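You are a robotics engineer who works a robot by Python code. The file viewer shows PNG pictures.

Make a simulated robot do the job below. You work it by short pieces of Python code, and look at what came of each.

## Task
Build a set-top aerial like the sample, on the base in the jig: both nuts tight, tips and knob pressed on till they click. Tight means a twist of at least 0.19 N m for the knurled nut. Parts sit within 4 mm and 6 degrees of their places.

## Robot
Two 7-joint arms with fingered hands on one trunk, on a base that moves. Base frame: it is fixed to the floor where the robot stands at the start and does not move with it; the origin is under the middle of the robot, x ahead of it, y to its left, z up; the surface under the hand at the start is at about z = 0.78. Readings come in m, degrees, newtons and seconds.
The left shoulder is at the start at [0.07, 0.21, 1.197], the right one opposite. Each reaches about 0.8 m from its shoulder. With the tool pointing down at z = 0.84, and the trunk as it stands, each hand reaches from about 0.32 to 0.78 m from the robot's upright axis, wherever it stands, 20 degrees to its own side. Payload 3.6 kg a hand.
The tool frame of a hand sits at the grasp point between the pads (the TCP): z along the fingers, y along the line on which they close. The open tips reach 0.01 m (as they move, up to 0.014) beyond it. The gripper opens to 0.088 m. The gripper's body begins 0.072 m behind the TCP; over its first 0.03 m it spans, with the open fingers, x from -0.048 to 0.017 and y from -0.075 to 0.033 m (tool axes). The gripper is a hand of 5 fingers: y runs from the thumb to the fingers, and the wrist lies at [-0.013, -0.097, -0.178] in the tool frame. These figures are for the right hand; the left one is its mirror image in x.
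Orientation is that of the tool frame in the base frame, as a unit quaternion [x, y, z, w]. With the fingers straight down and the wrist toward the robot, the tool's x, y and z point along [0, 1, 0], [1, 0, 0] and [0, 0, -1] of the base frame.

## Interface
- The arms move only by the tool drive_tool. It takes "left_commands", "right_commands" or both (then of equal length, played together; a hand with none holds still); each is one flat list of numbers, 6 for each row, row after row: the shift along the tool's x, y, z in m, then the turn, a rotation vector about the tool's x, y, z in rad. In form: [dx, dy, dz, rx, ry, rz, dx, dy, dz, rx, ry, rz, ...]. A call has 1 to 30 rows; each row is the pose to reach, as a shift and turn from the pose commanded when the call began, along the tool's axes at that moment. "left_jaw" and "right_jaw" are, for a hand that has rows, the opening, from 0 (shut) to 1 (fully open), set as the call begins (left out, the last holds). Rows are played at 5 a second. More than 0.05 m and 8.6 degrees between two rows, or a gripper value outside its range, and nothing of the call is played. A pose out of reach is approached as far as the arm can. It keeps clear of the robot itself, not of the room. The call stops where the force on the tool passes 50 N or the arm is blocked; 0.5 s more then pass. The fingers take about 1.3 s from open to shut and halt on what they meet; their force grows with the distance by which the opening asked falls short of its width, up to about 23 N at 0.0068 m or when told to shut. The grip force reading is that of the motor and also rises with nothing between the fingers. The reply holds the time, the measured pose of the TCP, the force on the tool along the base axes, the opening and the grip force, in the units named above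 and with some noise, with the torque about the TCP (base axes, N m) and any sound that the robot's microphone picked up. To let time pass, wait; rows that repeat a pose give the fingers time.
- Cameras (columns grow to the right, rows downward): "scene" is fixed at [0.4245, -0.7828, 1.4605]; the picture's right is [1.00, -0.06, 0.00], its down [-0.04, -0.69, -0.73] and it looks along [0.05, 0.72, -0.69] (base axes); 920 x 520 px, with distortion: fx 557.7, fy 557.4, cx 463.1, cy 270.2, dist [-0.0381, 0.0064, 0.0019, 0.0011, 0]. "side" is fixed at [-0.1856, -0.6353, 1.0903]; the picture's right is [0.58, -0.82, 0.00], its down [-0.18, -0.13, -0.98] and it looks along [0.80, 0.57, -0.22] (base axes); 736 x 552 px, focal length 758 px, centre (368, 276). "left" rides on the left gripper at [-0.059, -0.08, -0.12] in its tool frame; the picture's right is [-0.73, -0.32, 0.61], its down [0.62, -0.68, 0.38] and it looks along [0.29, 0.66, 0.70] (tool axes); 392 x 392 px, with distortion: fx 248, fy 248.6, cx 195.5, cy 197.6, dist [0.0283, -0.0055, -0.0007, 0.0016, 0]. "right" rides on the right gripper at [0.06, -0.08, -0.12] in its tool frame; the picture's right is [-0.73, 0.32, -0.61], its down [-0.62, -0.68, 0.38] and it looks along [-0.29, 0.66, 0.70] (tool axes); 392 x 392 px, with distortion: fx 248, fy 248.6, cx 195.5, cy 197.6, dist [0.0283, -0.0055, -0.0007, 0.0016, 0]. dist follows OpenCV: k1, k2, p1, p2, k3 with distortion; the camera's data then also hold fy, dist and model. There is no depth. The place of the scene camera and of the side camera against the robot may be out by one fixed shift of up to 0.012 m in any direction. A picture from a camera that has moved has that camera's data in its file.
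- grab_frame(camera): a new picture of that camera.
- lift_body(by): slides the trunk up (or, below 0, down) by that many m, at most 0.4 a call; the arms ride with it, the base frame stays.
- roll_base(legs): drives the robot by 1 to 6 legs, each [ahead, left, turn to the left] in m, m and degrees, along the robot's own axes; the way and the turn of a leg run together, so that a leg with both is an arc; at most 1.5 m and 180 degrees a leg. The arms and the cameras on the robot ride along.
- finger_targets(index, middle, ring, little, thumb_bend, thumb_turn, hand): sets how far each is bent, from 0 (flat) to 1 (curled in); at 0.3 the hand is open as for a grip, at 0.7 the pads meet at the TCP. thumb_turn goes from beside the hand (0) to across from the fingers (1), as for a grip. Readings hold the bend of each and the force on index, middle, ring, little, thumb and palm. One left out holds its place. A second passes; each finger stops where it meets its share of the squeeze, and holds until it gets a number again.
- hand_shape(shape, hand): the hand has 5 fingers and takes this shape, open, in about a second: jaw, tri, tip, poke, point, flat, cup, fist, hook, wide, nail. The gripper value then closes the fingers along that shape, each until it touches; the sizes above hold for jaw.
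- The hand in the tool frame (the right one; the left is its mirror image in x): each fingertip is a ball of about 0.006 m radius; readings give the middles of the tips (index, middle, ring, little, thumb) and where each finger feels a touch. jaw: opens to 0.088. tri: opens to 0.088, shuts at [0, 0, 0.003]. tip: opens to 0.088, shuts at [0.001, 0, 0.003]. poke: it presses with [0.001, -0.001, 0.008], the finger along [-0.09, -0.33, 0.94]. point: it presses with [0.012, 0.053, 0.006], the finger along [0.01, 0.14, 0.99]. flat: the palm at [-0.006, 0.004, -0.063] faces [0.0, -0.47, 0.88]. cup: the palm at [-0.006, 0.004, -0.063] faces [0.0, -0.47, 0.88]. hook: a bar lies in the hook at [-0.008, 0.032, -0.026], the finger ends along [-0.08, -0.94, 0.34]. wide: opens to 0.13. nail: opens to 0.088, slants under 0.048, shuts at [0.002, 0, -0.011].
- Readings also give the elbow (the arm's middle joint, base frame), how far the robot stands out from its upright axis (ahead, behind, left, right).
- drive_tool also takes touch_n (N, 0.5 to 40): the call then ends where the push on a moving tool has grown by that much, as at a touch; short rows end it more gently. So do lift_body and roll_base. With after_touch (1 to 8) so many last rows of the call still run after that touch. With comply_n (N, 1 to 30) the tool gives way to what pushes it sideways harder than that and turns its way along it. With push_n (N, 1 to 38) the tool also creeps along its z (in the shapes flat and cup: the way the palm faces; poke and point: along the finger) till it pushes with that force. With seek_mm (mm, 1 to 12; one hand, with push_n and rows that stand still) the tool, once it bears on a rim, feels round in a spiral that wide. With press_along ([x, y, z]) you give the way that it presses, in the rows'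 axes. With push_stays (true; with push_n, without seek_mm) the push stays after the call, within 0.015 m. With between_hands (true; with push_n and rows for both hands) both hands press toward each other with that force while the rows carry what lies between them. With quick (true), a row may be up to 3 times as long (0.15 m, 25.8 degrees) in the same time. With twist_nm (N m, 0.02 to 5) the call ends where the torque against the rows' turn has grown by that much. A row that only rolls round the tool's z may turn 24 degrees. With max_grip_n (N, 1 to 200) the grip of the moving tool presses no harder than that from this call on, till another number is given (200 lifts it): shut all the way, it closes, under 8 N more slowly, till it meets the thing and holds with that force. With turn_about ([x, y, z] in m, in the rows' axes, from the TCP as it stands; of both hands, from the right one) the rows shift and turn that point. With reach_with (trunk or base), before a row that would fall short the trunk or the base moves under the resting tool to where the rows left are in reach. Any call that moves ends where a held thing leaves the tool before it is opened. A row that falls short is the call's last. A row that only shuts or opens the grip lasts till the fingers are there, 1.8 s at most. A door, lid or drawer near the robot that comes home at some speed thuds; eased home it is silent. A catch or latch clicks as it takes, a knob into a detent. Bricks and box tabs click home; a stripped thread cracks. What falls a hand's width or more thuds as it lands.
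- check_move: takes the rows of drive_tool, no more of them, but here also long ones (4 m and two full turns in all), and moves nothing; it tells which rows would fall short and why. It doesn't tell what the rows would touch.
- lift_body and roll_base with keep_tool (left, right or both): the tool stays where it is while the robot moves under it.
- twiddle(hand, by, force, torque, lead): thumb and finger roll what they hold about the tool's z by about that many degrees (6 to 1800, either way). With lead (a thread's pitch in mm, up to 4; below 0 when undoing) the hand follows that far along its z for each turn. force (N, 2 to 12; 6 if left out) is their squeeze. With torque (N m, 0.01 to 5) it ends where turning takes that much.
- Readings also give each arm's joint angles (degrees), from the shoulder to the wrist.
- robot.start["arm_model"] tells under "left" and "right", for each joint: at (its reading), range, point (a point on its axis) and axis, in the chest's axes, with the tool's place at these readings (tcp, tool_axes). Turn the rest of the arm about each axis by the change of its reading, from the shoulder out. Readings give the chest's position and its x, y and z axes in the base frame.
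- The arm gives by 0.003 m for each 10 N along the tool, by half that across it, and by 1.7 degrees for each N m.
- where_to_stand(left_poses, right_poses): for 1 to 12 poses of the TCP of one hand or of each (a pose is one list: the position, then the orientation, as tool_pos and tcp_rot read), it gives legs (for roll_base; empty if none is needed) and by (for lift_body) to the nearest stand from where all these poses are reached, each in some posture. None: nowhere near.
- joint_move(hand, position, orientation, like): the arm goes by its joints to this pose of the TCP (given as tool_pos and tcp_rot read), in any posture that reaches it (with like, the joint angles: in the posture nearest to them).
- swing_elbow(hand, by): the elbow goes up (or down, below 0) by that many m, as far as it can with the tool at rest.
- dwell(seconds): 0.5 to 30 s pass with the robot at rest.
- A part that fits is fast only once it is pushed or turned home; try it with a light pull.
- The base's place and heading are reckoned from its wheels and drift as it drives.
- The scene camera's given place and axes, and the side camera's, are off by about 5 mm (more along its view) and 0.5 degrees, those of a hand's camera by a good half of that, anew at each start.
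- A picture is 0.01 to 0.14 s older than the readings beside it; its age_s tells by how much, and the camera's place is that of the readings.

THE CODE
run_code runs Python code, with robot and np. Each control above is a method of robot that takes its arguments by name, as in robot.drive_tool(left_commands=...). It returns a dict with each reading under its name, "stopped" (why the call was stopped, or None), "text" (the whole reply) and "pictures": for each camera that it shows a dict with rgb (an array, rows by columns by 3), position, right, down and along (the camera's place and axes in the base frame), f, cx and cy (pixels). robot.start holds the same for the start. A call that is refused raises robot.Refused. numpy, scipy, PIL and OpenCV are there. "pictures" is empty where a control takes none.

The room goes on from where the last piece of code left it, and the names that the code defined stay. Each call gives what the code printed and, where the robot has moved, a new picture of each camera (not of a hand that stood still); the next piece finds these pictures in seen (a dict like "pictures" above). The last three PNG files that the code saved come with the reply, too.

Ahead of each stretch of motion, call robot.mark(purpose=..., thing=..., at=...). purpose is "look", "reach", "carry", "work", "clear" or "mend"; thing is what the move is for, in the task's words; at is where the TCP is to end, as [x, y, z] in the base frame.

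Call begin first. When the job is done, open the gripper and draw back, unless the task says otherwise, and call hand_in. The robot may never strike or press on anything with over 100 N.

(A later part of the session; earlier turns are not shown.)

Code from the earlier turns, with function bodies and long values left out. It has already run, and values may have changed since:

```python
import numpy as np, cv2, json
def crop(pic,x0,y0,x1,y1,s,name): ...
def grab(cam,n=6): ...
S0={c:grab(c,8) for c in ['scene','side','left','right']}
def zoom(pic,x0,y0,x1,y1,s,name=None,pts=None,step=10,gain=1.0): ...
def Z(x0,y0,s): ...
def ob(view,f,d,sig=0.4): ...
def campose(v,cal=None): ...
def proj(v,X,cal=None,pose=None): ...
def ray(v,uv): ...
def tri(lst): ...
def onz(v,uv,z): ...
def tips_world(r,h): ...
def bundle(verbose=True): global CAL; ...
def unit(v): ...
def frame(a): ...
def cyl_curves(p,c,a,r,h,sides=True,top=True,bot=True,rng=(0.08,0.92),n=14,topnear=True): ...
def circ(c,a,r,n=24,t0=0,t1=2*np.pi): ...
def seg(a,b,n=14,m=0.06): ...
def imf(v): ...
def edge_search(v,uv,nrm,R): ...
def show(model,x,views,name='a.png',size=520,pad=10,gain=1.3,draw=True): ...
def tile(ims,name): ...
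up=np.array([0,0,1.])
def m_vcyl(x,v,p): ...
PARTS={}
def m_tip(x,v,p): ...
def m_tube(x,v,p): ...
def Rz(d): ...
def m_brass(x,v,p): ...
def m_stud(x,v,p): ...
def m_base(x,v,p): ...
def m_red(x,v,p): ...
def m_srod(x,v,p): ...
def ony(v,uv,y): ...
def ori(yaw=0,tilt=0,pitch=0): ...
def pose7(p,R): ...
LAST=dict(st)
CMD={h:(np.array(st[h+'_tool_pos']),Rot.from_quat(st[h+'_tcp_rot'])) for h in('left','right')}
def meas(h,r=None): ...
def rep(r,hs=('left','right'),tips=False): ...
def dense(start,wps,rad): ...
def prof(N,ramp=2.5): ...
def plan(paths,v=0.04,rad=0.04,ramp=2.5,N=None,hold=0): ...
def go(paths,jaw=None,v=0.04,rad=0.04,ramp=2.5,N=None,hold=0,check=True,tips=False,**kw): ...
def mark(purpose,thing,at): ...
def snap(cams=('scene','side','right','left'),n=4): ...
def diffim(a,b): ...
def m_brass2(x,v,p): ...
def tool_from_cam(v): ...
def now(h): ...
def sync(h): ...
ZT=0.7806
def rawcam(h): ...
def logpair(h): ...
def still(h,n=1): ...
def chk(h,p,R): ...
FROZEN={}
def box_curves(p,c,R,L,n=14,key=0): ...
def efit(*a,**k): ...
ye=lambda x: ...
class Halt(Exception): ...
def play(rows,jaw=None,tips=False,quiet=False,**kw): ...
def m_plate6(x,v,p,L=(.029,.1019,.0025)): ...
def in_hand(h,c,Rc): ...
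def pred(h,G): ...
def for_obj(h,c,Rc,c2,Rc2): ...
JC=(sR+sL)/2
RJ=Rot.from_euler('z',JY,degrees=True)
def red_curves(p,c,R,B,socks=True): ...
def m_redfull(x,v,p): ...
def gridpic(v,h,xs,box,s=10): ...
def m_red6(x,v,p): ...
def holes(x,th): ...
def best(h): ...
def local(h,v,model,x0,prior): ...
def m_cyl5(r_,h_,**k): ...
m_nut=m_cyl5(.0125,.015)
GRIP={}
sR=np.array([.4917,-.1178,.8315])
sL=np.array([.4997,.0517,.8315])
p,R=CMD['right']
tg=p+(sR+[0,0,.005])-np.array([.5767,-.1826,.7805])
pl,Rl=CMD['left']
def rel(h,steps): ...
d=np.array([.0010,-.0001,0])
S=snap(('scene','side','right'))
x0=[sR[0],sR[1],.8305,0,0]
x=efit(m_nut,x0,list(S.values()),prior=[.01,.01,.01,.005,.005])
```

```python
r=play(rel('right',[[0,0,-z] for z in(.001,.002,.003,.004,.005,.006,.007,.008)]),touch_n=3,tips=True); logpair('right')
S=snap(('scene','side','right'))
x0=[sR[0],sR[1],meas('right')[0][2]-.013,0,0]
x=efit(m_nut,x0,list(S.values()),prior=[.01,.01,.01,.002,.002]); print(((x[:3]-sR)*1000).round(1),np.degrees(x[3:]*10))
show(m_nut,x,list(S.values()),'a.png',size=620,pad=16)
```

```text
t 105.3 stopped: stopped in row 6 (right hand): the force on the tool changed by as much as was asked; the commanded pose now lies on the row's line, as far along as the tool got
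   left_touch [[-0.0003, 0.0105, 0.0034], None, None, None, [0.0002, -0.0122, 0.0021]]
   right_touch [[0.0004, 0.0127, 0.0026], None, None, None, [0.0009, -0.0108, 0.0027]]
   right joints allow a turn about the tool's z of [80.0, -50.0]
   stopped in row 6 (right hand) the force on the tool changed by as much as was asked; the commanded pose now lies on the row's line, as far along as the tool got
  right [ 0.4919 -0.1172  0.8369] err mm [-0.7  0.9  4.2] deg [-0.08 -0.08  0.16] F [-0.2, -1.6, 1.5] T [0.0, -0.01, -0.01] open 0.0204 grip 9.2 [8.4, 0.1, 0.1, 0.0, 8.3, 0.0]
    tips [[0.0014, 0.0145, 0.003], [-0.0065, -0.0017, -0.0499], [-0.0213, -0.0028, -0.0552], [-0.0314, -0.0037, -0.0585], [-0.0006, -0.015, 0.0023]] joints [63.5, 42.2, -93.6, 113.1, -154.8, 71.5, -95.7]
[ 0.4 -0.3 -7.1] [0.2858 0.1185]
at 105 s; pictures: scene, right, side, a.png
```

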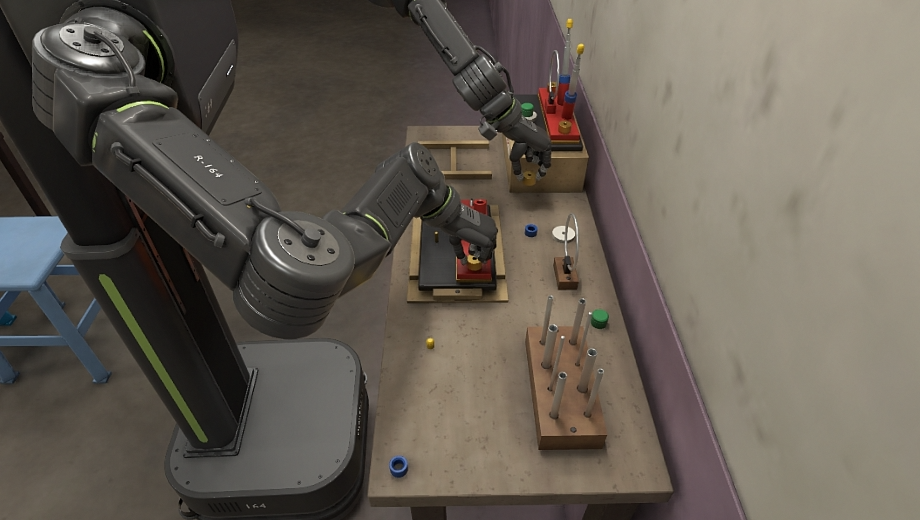

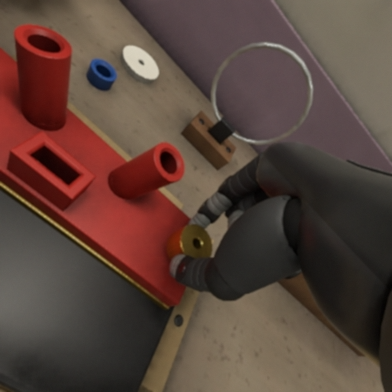

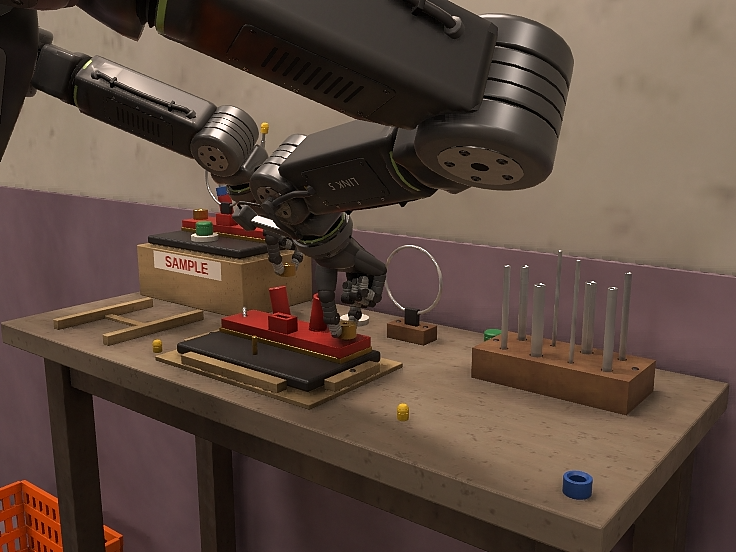

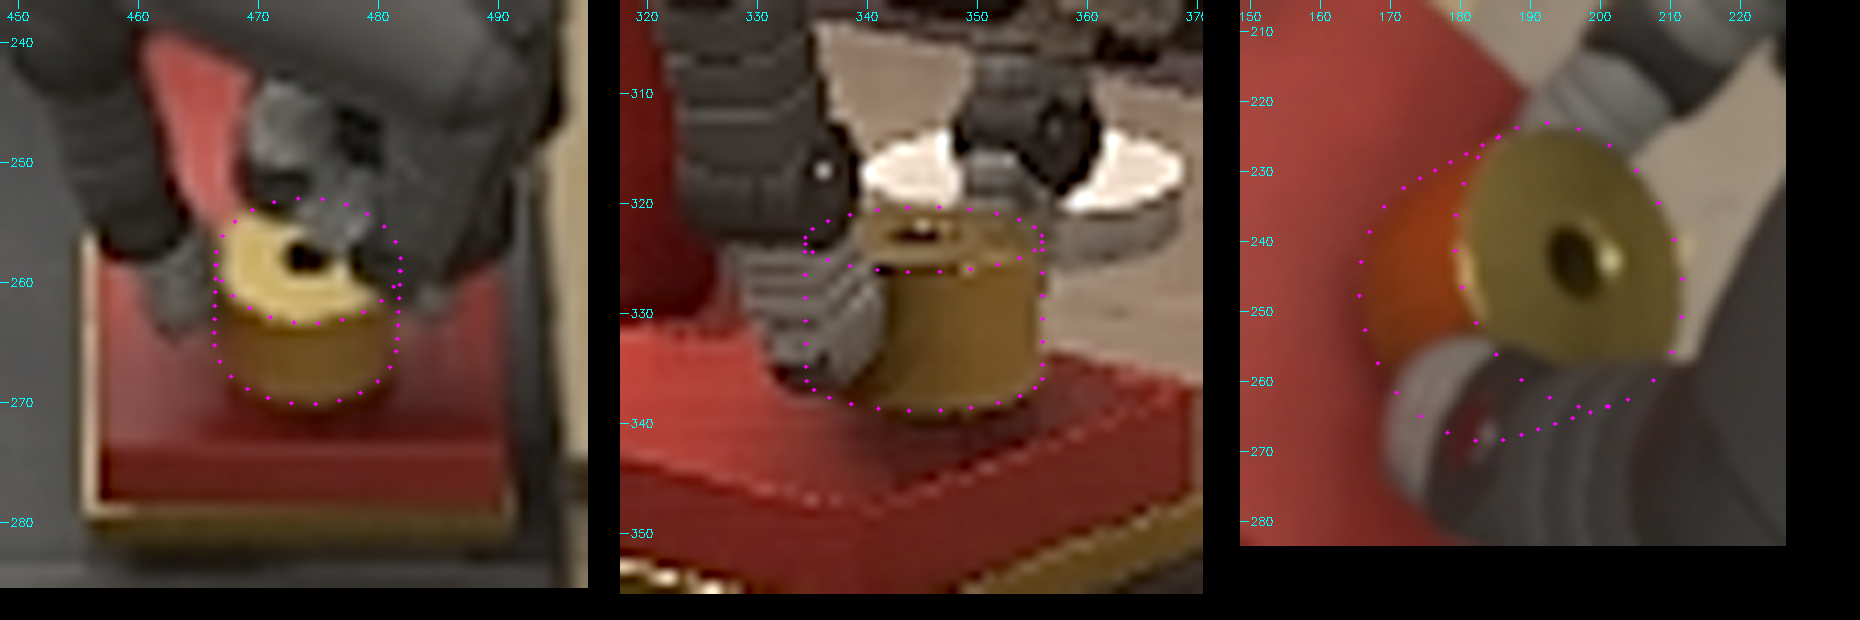

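```python
mark('work','nut',[sR[0],sR[1],.833])
r=rep(robot.twiddle(hand='right',by=720,force=6,torque=0.1,lead=1.0),['right'],True); CMD['right']=meas('right')
S=snap(('scene','side','right'))
x=efit(m_nut,[sR[0],sR[1],.8225,0,0],list(S.values()),prior=[.001,.001,.01,.002,.002]); print(((x[:3]-sR)*1000).round(1),np.degrees(x[3:]*10))
show(m_nut,x,list(S.values()),'a.png',size=620,pad=16)
```

```text
t 143.2 stopped: None
   left_touch [[0.0, 0.011, 0.0033], None, None, None, [-0.0005, -0.0125, 0.0023]]
   fingers rolled 723.0
   strokes 19
  right [ 0.4928 -0.1172  0.8345] err mm [ 0.9  0.  -2.4] deg [-0.    0.16 -0.  ] F [-0.7, 0.3, 0.5] T [0.0, -0.05, -0.02] open 0.0268 grip 0.1 [0.0, 0.1, 0.0, 0.1, 0.0, 0.0]
    tips [[0.0081, 0.0185, 0.0026], [-0.0069, -0.0022, -0.0427], [-0.0208, -0.004, -0.0496], [-0.031, -0.0053, -0.0552], [-0.0085, -0.0176, 0.0018]] joints [63.3, 42.1, -93.7, 112.9, -155.0, 71.3, -95.6]
[ 0.3  0.5 -9.6] [ 0.9908 -2.1696]
at 143 s; pictures: scene, right, side, a.png
```

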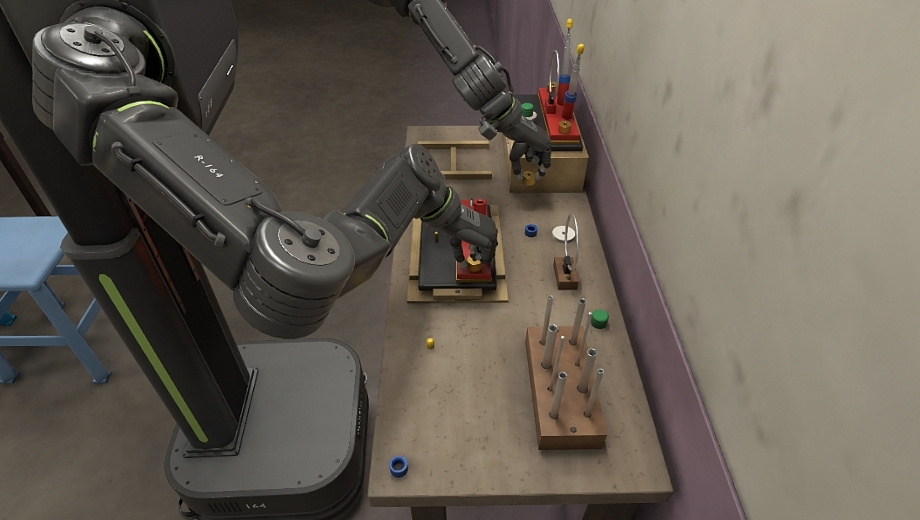

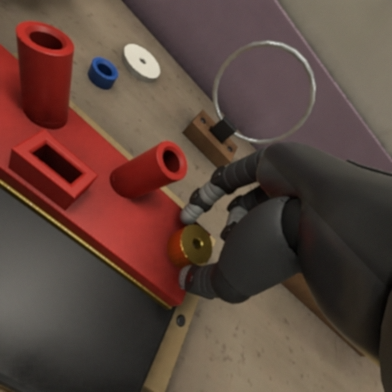

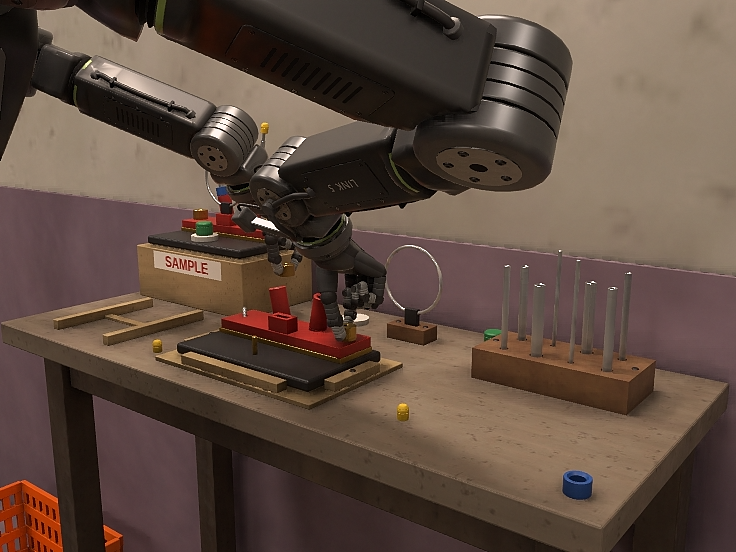

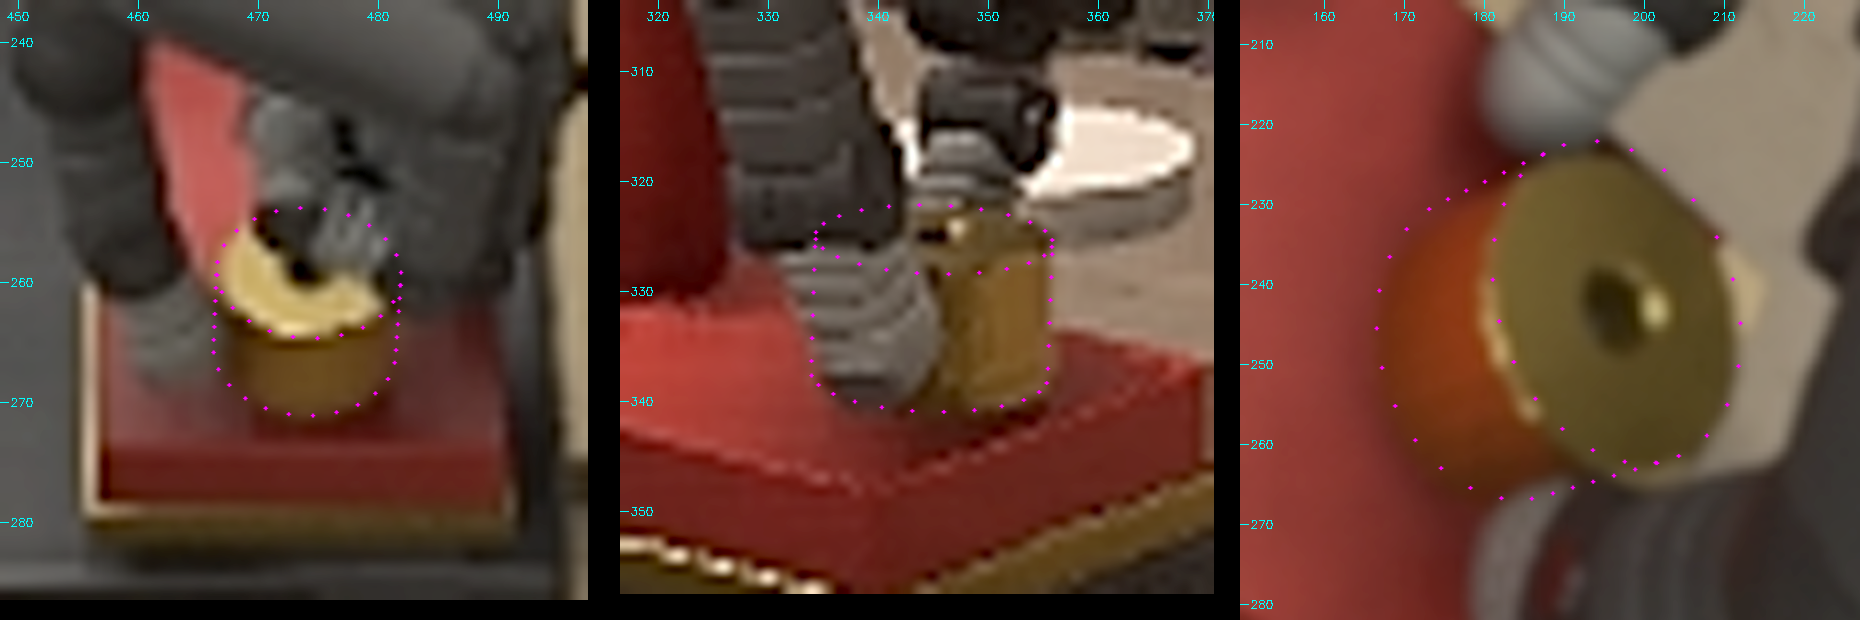

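```python
r=rep(robot.twiddle(hand='right',by=1080,force=8,torque=0.26,lead=1.0),['right'],True); CMD['right']=meas('right')
S=snap(('scene','side','right'))
x=efit(m_nut,[sR[0],sR[1],.8205,0,0],list(S.values()),prior=[.001,.001,.01,.0005,.0005]); print(((x[:3]-sR)*1000).round(1),np.degrees(x[3:]*10))
show(m_nut,x,list(S.values()),'a.png',size=620,pad=16)
```

```text
t 174.4 stopped: the grip shut on nothing
   fingers rolled 523.0
   strokes 13
  right [ 0.4919 -0.117   0.83  ] err mm [-0.9  0.2 -4.5] deg [0. 0. 0.] F [-0.1, 0.4, 2.6] T [-0.01, 0.0, -0.01] open 0.0335 grip 0.1 [0.1, 0.0, 0.2, 0.1, 0.0, 0.1]
    tips [[0.0001, 0.0213, 0.0033], [-0.0066, -0.0023, -0.0399], [-0.0214, -0.0064, -0.0464], [-0.0308, -0.0068, -0.0514], [0.0004, -0.0225, 0.002]] joints [62.9, 42.0, -93.9, 112.3, -155.5, 70.7, -95.5]
[  0.7  -1.  -11.4] [ 0.0278 -0.078 ]
at 174 s; pictures: scene, right, left, side, a.png
```

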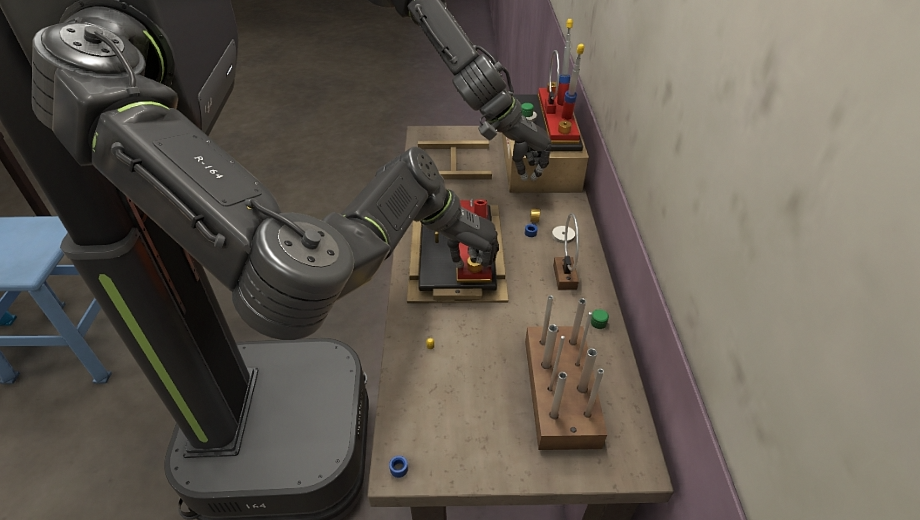

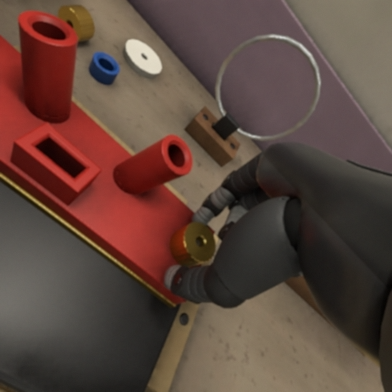

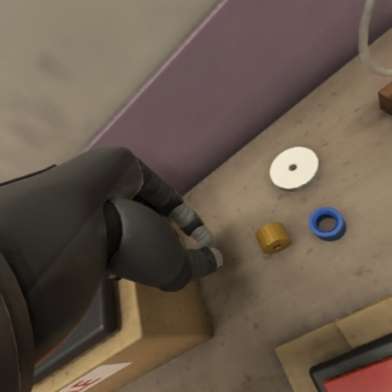

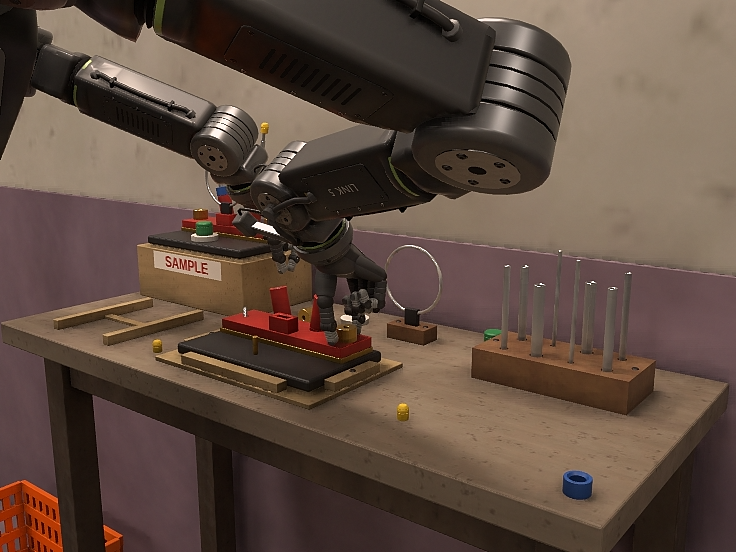

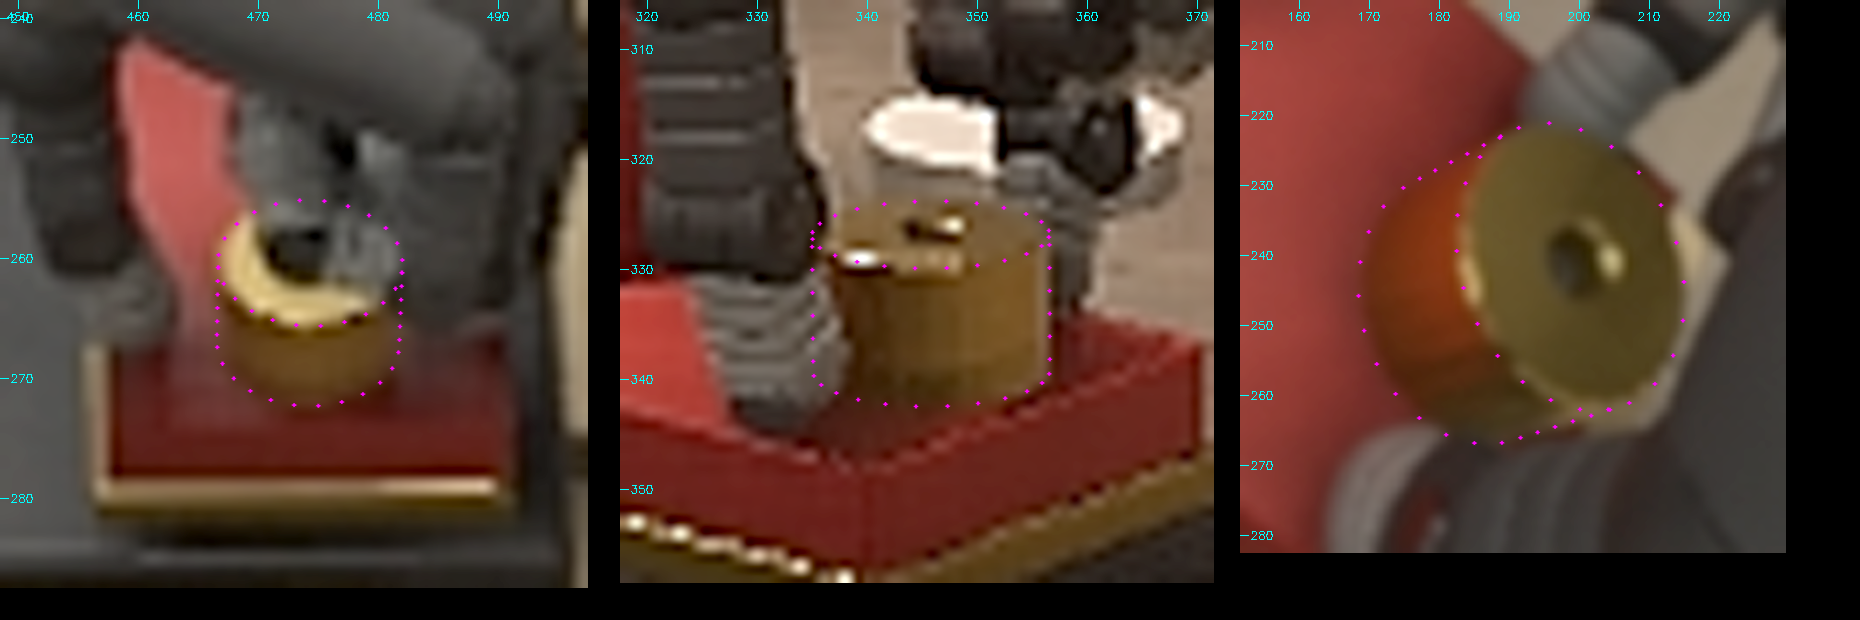

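```python
print(r['text'])
p,R=now('right'); xx=efit(m_nut,x,[S['right']],prior=[.01,.01,.0005,.0001,.0001]); print('nut in tool',R.inv().apply(xx[:3]-p),xx,p)
S=snap(('scene','side','right','left'))
xr_=efit(m_red6,np.concatenate([[JC[0],JC[1],.82],RJ.as_rotvec()/10]),[S['scene'],S['side'],S['right']],Rs=(3,2,1.5,1.2)); holes(xr_,.012)
zoom(S['left'],245,195,355,265,9,'a.png',gain=1.3)
zoom(S['scene'],515,200,560,245,14,'b.png',gain=1.3)
zoom(S['right'],40,0,170,90,8,'c.png',gain=1.3)
```

```text
time_s: 174.4
left_tool_pos: [0.6086, 0.0735, 0.8653]
left_tcp_rot: [0.706, 0.708, -0.003, 0.002]
left_wrist_force: [-0.4, 0.5, -0.4]
left_wrist_torque: [-0.04, 0.04, -0.02]
left_opening: 0.0031
left_finger_force: 0.2
left_shape: tip
left_bend: [0.68, 0.93, 0.95, 0.97, 0.68, 1.0]
left_finger forces: [0.1, 0.1, 0.0, 0.0, 0.1, 0.0]
left_fingertips: [[-0.001, 0.0065, 0.0039], [0.008, -0.0026, -0.0397], [0.0209, -0.0059, -0.0477], [0.0306, -0.007, -0.0521], [0.0004, -0.0069, 0.0017]]
left_joint angles: [83.2, 24.5, -108.4, 84.9, 45.4, -56.1, 81.9]
left_elbow: [0.3556, 0.3127, 1.1532]
right_tool_pos: [0.4919, -0.117, 0.83]
right_tcp_rot: [0.706, 0.708, -0.001, 0.0]
right_wrist_force: [-0.1, 0.4, 2.6]
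right_wrist_torque: [-0.01, 0.0, -0.01]
right_opening: 0.0335
right_finger_force: 0.1
right_shape: tip
right_bend: [0.56, 0.93, 0.95, 0.96, 0.55, 1.0]
right_finger forces: [0.1, 0.0, 0.2, 0.1, 0.0, 0.1]
right_fingertips: [[0.0001, 0.0213, 0.0033], [-0.0066, -0.0023, -0.0399], [-0.0214, -0.0064, -0.0464], [-0.0308, -0.0068, -0.0514], [0.0004, -0.0225, 0.002]]
right_joint angles: [62.9, 42.0, -93.9, 112.3, -155.5, 70.7, -95.5]
right_elbow: [0.2872, -0.3964, 1.0846]
trunk travel left (down, up): [-0.733, 0.207]
robot x, y, heading: [-0.0004, 0.0036, -0.3]
stands out: [0.644, 0.267, 0.386, 0.457]
chest position: [0.0035, -0.0009, 1.1972]
chest axes: [[1.0, 0.0, -0.003], [0.0, 1.0, 0.0003], [0.003, -0.0003, 1.0]]
fingers rolled: 523.0
strokes: 13
stopped: the grip shut on nothing
nut in tool [-0.0007  0.0011  0.0104] [ 0.4933 -0.1194  0.8189  0.     -0.0001] [ 0.4922 -0.1187  0.8293]
[ 0.4965 -0.0348  0.8197] [ 0.1262  0.2599 -3.1222] holes-studs [  0.   -1.7 -24. ] [  1.2  -1.8 -23.5]
at 174 s; pictures: a.png, b.png, c.png
```

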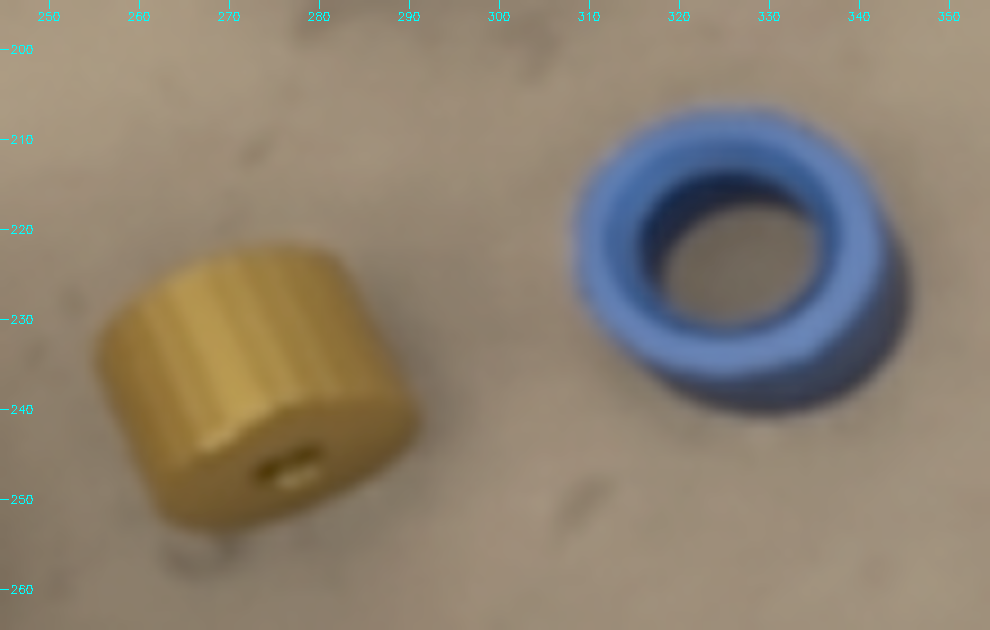

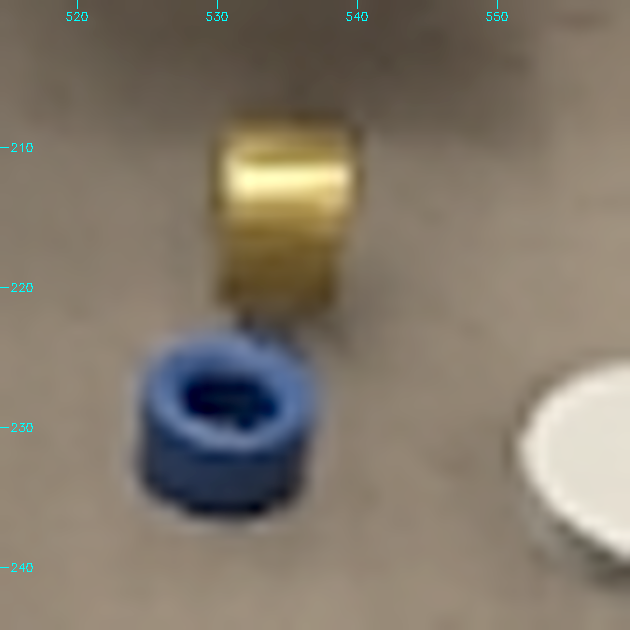

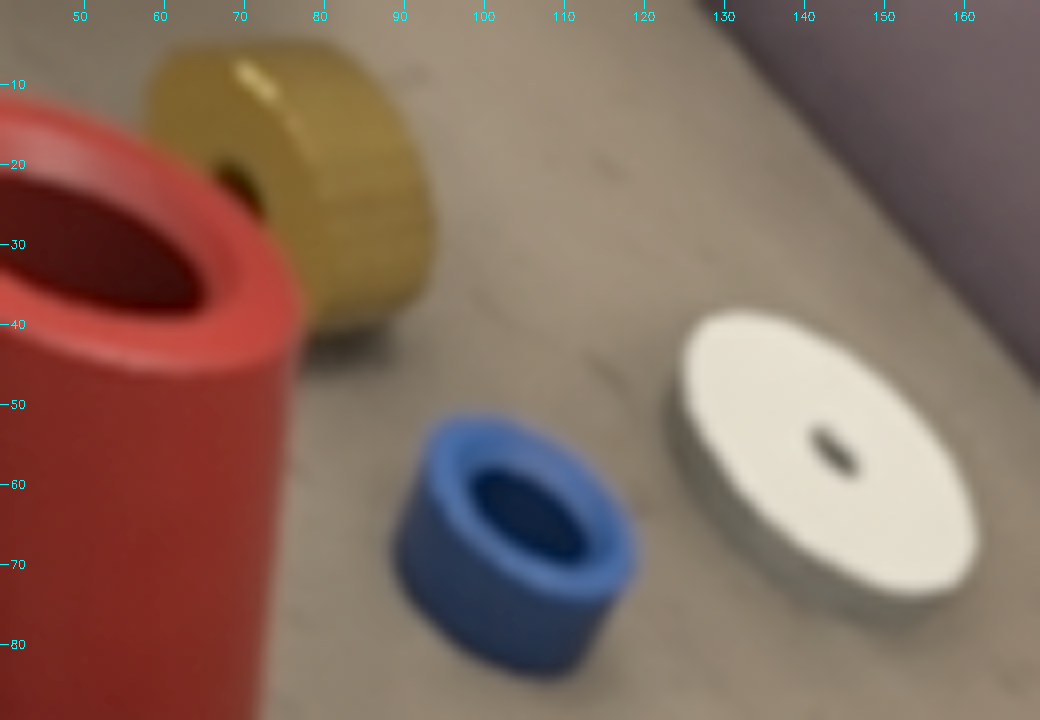

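```python
mark('work','nut',[.4928,-.1185,.8325])
CMD['right']=meas('right')
r=play(rel('right',[[.0007,-.0005,.0028]]*2),quiet=True)
r=play(still('right',5),jaw={'right':0},max_grip_n=200,tips=True)
rows={'right':np.array([[0,0,0,0,0,np.radians(a)] for a in np.arange(2.5,36,2.5)])}
print(robot.check_move(right_commands=[float(a) for a in rows['right'].ravel()])['text'][:100])
R_before=meas('right')[1]
r=play(rows,twist_nm=0.26,tips=True)
print('turned',np.degrees((R_before.inv()*meas('right')[1]).as_rotvec()))
```

```text
t 177.7 stopped: None
   left_mean force [0.09, 0.0, -0.07]
   right_mean force [-0.37, -0.45, 0.03]
   right_touch [[-0.0004, 0.0123, 0.0024], None, None, None, [0.0006, -0.012, 0.0017]]
   right joints allow a turn about the tool's z of [80.0, -50.0]
  right [ 0.4928 -0.1192  0.8314] err mm [ 0.2 -1.7 -1.4] deg [-0.   -0.   -0.16] F [-2.0, -1.0, 0.0] T [0.02, 0.0, 0.0] open 0.0187 grip 23.7 [19.1, 0.0, 0.1, 0.0, 19.8, 0.0]
    tips [[-0.0004, 0.0145, 0.0035], [-0.0067, -0.0016, -0.0489], [-0.0211, -0.006, -0.0531], [-0.0302, -0.0061, -0.0585], [0.0001, -0.015, 0.0024]] joints [63.1, 42.1, -93.8, 112.5, -155.3, 70.9, -95.6]
every row is in reach
right fingertips at the last pose, as now bent (base frame): [[0.505, -0.127, 
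t 181.7 stopped: stopped in row 12 (right hand): the torque grew by the amount asked; the commanded pose is now the measured one
   right_touch [[-0.0004, 0.0122, 0.0027], None, None, None, [-0.0011, -0.0118, 0.0025]]
   right joints allow a turn about the tool's z of [60.0, -80.0]
   stopped in row 12 (right hand) the torque grew by the amount asked; the commanded pose is now the measured one
  right [ 0.4933 -0.1189  0.8315] err mm [ 0.7 -1.4 -1.3] deg [ 0.24 -0.12  8.02] F [0.1, -0.7, -0.7] T [0.0, 0.01, 0.25] open 0.0166 grip 22.9 [24.0, 0.0, 0.1, 0.0, 23.4, 0.0]
    tips [[-0.0003, 0.0142, 0.0034], [-0.0073, -0.0024, -0.0502], [-0.0218, -0.0032, -0.0551], [-0.0306, -0.0053, -0.0593], [-0.0014, -0.015, 0.0016]] joints [84.3, 29.1, -118.5, 108.9, -141.2, 80.2, -56.4]
turned [-0.0606  0.262  26.8149]
at 182 s; pictures: scene, right, left, side
```

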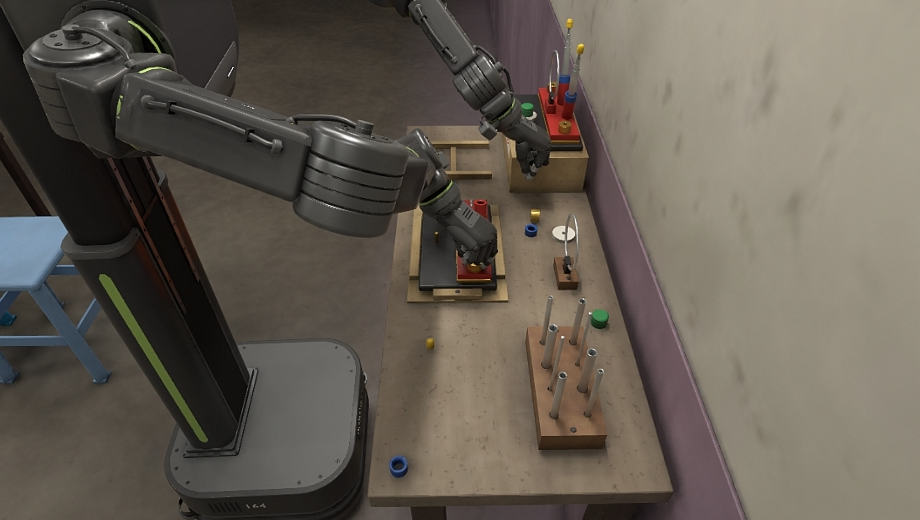

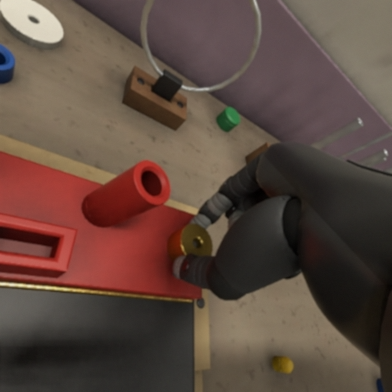

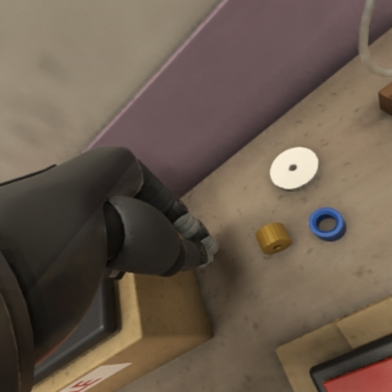

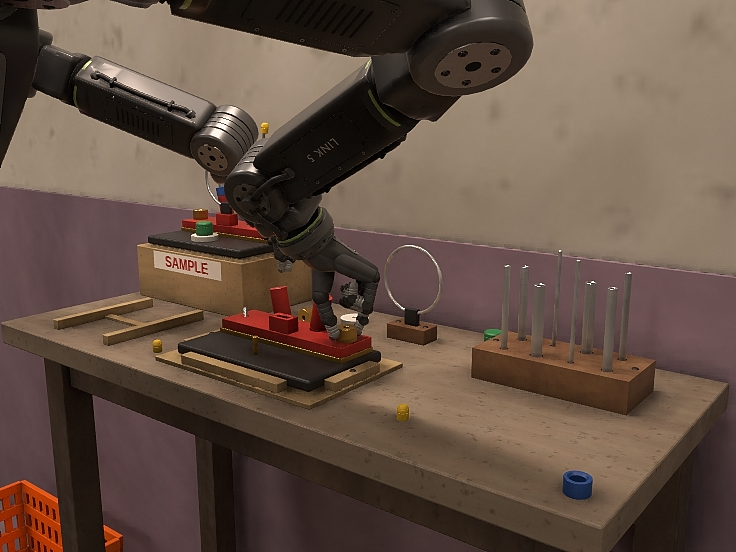

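```python
mark('clear','nut',[.50,-.27,.90])
r=play({'right':np.array([[0,0,0,0,0,np.radians(-1.5)]]*3)},jaw={'right':.040})
p,R=CMD['right']
r=go({'right':[(p+[0,-.003,.04],R,.025),([.50,-.27,.90],ori(0))]},v=.04,tips=True); logpair('right')
S=snap(('scene','side','left'))
def m_side(x,v,p):
    a=Rz(x[2]*1000)@[1,0,0]; c=np.array([x[0],x[1],ZT+.0125]); s=1 if (p-c)@a>0 else -1
    if ('sd',p.tobytes()) not in FROZEN: FROZEN[('sd',p.tobytes())]=s
    s=FROZEN[('sd',p.tobytes())]
    return cyl_curves(p,c-s*a*.0075,s*a,.0125,.015,n=6)
c0=tri([(S['scene'],(534.5,215)),(S['left'],(273,238))]); print(c0)
xn=efit(m_side,[c0[0],c0[1],-.005],list(S.values())); print(xn)
show(m_side,xn,list(S.values()),'a.png',size=500,pad=12)
```

```text
t 183.0 stopped: None
   left_mean force [0.27, 0.14, 0.04]
   right_mean force [-0.18, -0.29, 0.06]
   right joints allow a turn about the tool's z of [60.0, -80.0]
  right [ 0.4929 -0.1167  0.8323] err mm [-0.4  2.2  0.8] deg [ 0.    0.   -0.52] F [0.3, 0.6, 0.3] T [0.03, 0.0, -0.01] open 0.0396 grip 0.1 [0.0, 0.1, 0.0, 0.1, 0.0, 0.0]
t 185.3 stopped: None
   right joints allow a turn about the tool's z of [110.0, -30.0]
  right [ 0.4988 -0.2683  0.8985] err mm [-1.2  1.7 -1.5] deg [ 0.24 -0.08 -0.32] F [-0.4, 0.3, 0.8] T [-0.01, 0.03, -0.01] open 0.0406 grip 0.1 [0.1, 0.0, 0.0, 0.0, 0.0, 0.0]
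    tips [[-0.0003, 0.0255, 0.0027], [-0.0079, -0.0023, -0.0399], [-0.0206, -0.0057, -0.0469], [-0.0312, -0.0066, -0.0519], [0.0003, -0.0269, 0.0021]] joints [97.4, 65.4, -122.7, 118.6, -140.4, 49.8, -102.8]
[0.6213 0.0464 0.7925]
[ 0.6206  0.0467 -0.0089]
at 186 s; pictures: scene, right, side, a.png
```

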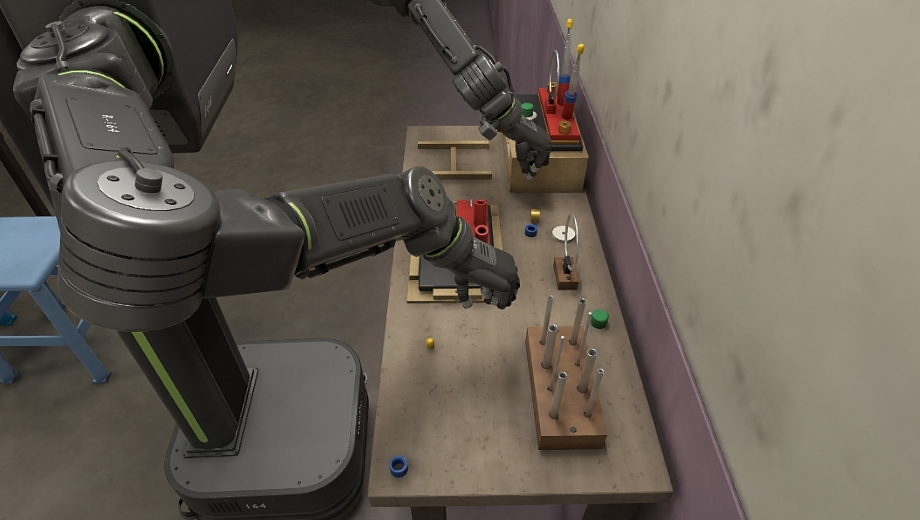

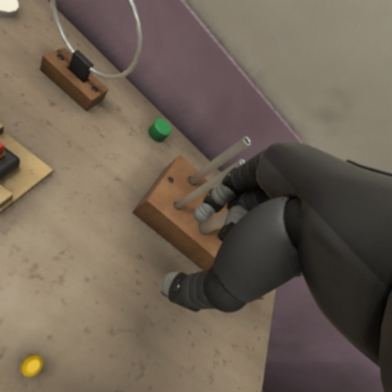

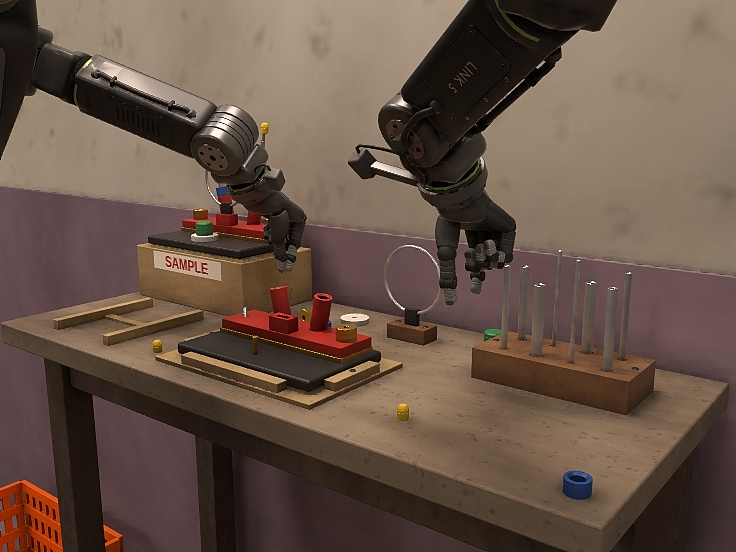

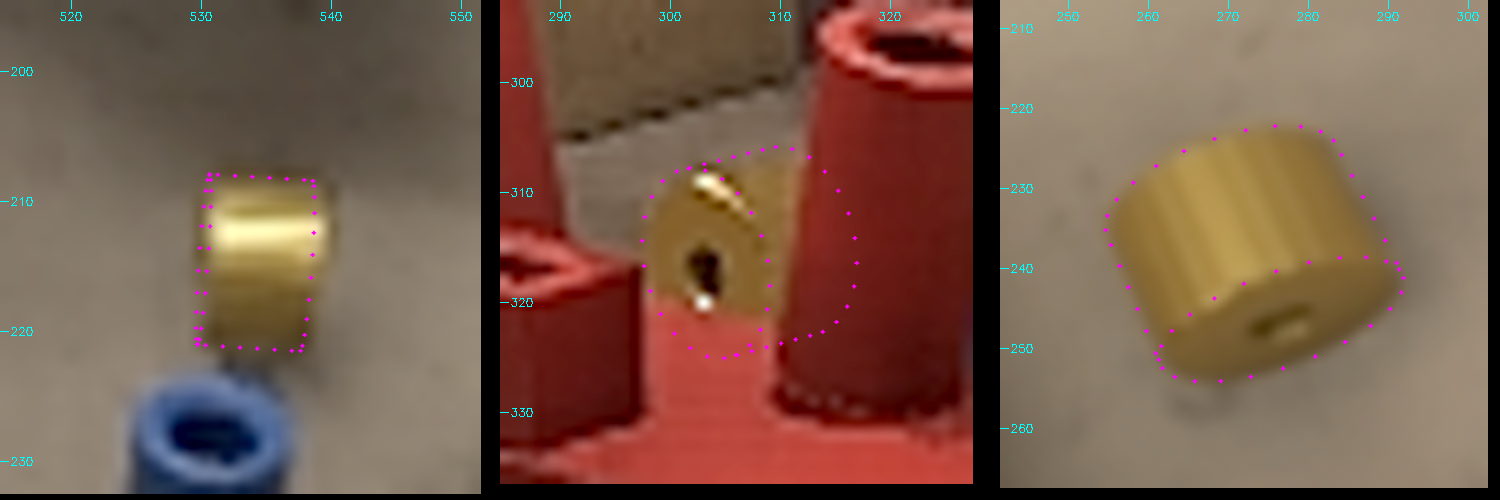

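```python
a=Rz(-8.9)@[1,0,0]; c=np.array([.6208,.0467,0])
th=c-a*.0185; t0=th+[.034,0,.803]
CMD['left']=best('left')
mark('mend','nut',t0)
r=go({'left':[(t0+[0,0,.03],ori(0),.015),(t0,ori(0))]},jaw={'left':.056},v=.016,tips=True,max_grip_n=12); logpair('left')
p,R=now('left'); print(p, p+R.apply(LAST['left_fingertips'][4]), th)
r=play(rel('left',[a*u+[0,0,z] for u,z in[(.002,0),(.0045,0),(.008,.002),(.012,.0045),(.016,.0062),(.019,.007),(.0215,.0075)]]),tips=True); logpair('left')
```

```text
t 190.1 stopped: None
   left joints allow a turn about the tool's z of [30.0, -60.0]
  left [0.6375 0.0505 0.8045] err mm [1.  0.9 1.5] deg [0.24 0.08 0.16] F [0.0, 0.5, 0.1] T [0.0, -0.01, -0.02] open 0.0534 grip 0.0 [0.1, 0.0, 0.0, 0.0, 0.0, 0.0]
    tips [[-0.0001, 0.0344, 0.0023], [0.0071, -0.003, -0.0403], [0.0208, -0.0063, -0.0464], [0.0295, -0.0067, -0.052], [-0.0007, -0.0357, 0.0017]] joints [75.1, 14.4, -108.2, 65.7, 43.8, -48.9, 78.5]
[0.6364 0.0508 0.8043] [0.6007 0.05   0.8025] [0.6025 0.0496 0.    ]
t 191.9 stopped: None
   left joints allow a turn about the tool's z of [30.0, -50.0]
  left [0.6592 0.0476 0.8105] err mm [1.4 1.4 0. ] deg [ 0.16 -0.    0.32] F [-0.6, -1.2, -0.4] T [-0.02, 0.02, -0.02] open 0.0534 grip 0.1 [0.1, 0.0, 0.0, 0.1, 0.0, 0.0]
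    tips [[-0.0001, 0.0344, 0.0023], [0.0071, -0.003, -0.0403], [0.0208, -0.0063, -0.0464], [0.0295, -0.0067, -0.052], [-0.0007, -0.0357, 0.0017]] joints [75.0, 11.1, -106.7, 57.7, 48.1, -46.8, 72.3]
at 192 s; pictures: scene, left, side
```

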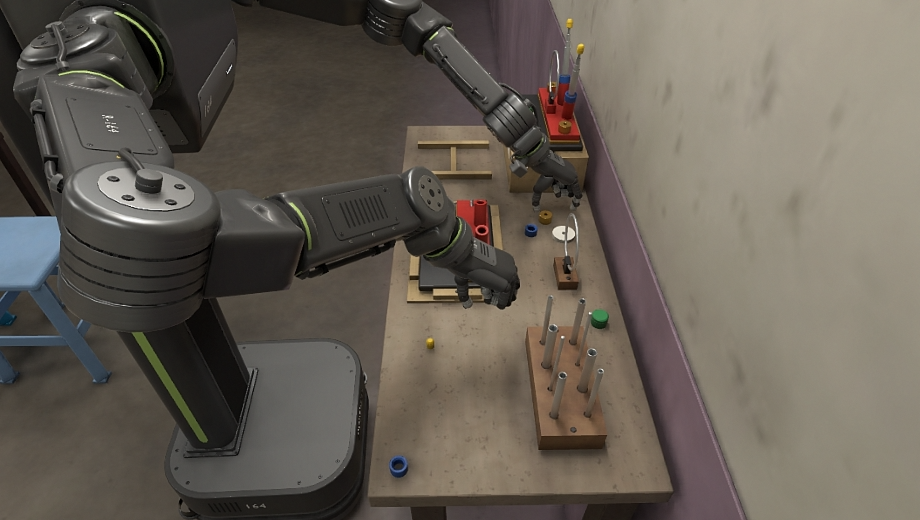

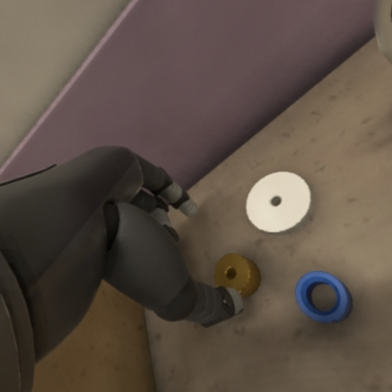

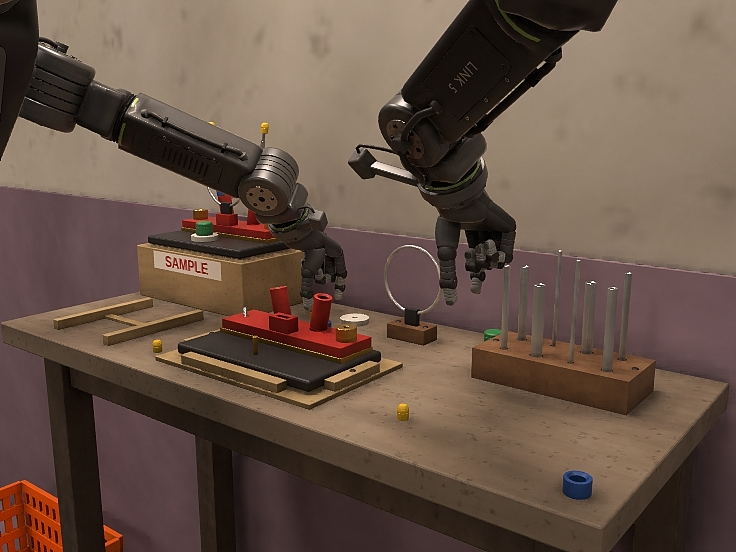

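```python
S=snap(('scene','side','left'))
xn=efit(m_vcyl,[.6406,.0436,.0125,.0147],list(S.values()),Rs=(5,3,2,1.5),prior=[.01,.01,.0001,.0001]); print(xn)
i1=show(m_vcyl,xn,list(S.values()),None,size=400)
def m_studtop(x,v,p): return cyl_curves(p,np.array([x[0],x[1],0.8205]),up,.0022,.0105,top=False,bot=False,n=12)
for SS in (S0,S): print(efit(m_studtop,sL[:2],[SS['side']],Rs=(1.5,1.2),prior=[.002,.002]))
xr_=efit(m_red6,xr_,[S['scene'],S['side']],Rs=(2,1.5,1.2),prior=[.01,.01,.001,.0001,.0001,.01]); holes(xr_,.012)
tile([i1,np.hstack([zoom(S0['side'],230,298,260,325,16,pts=proj(S['side'],np.array([sL]))),zoom(S['side'],230,298,260,325,16,pts=proj(S['side'],np.array([sL])))])],'a.png')
t0=np.array([xn[0],xn[1],.7925])
CMD['left']=best('left')
mark('reach','nut',t0)
r=go({'left':[(t0+[0,0,.016],ori(0),.008),(t0,ori(0))]},jaw={'left':.040},v=.011,ramp=2,tips=True); logpair('left')
S=snap(('left',)); print(now('left')[0],local('left',S['left'],m_vcyl,xn,[.01,.01,.0001,.0001]))
```

```text
[0.6413 0.0443 0.0122 0.0148]
[0.5    0.0514]
[0.4997 0.0518]
[ 0.4956 -0.035   0.8199] [ 0.0379  0.2129 -3.3449] holes-studs [ -1.3  -2.  -23.6] [  0.6  -2.  -23.4]
t 193.3 stopped: None
   left joints allow a turn about the tool's z of [30.0, -50.0]
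  left [0.6404 0.0419 0.7929] err mm [-0.9 -2.4  0.4] deg [-0.24 -0.08 -0.16] F [-0.3, -0.6, -0.8] T [0.03, -0.01, 0.0] open 0.0404 grip 0.1 [0.0, 0.0, 0.1, 0.1, 0.0, 0.0]
    tips [[-0.0004, 0.0263, 0.0028], [0.0071, -0.0031, -0.0396], [0.0208, -0.0063, -0.0464], [0.0295, -0.0067, -0.052], [0.0001, -0.0266, 0.002]] joints [74.4, 12.0, -109.4, 61.7, 44.9, -46.4, 78.0]
[0.6416 0.041  0.7926] (array([0.6429, 0.0434, 0.0125, 0.0148]), array([ 0.0024,  0.0013, -0.    ]))
at 193 s; pictures: scene, left, side, a.png
```

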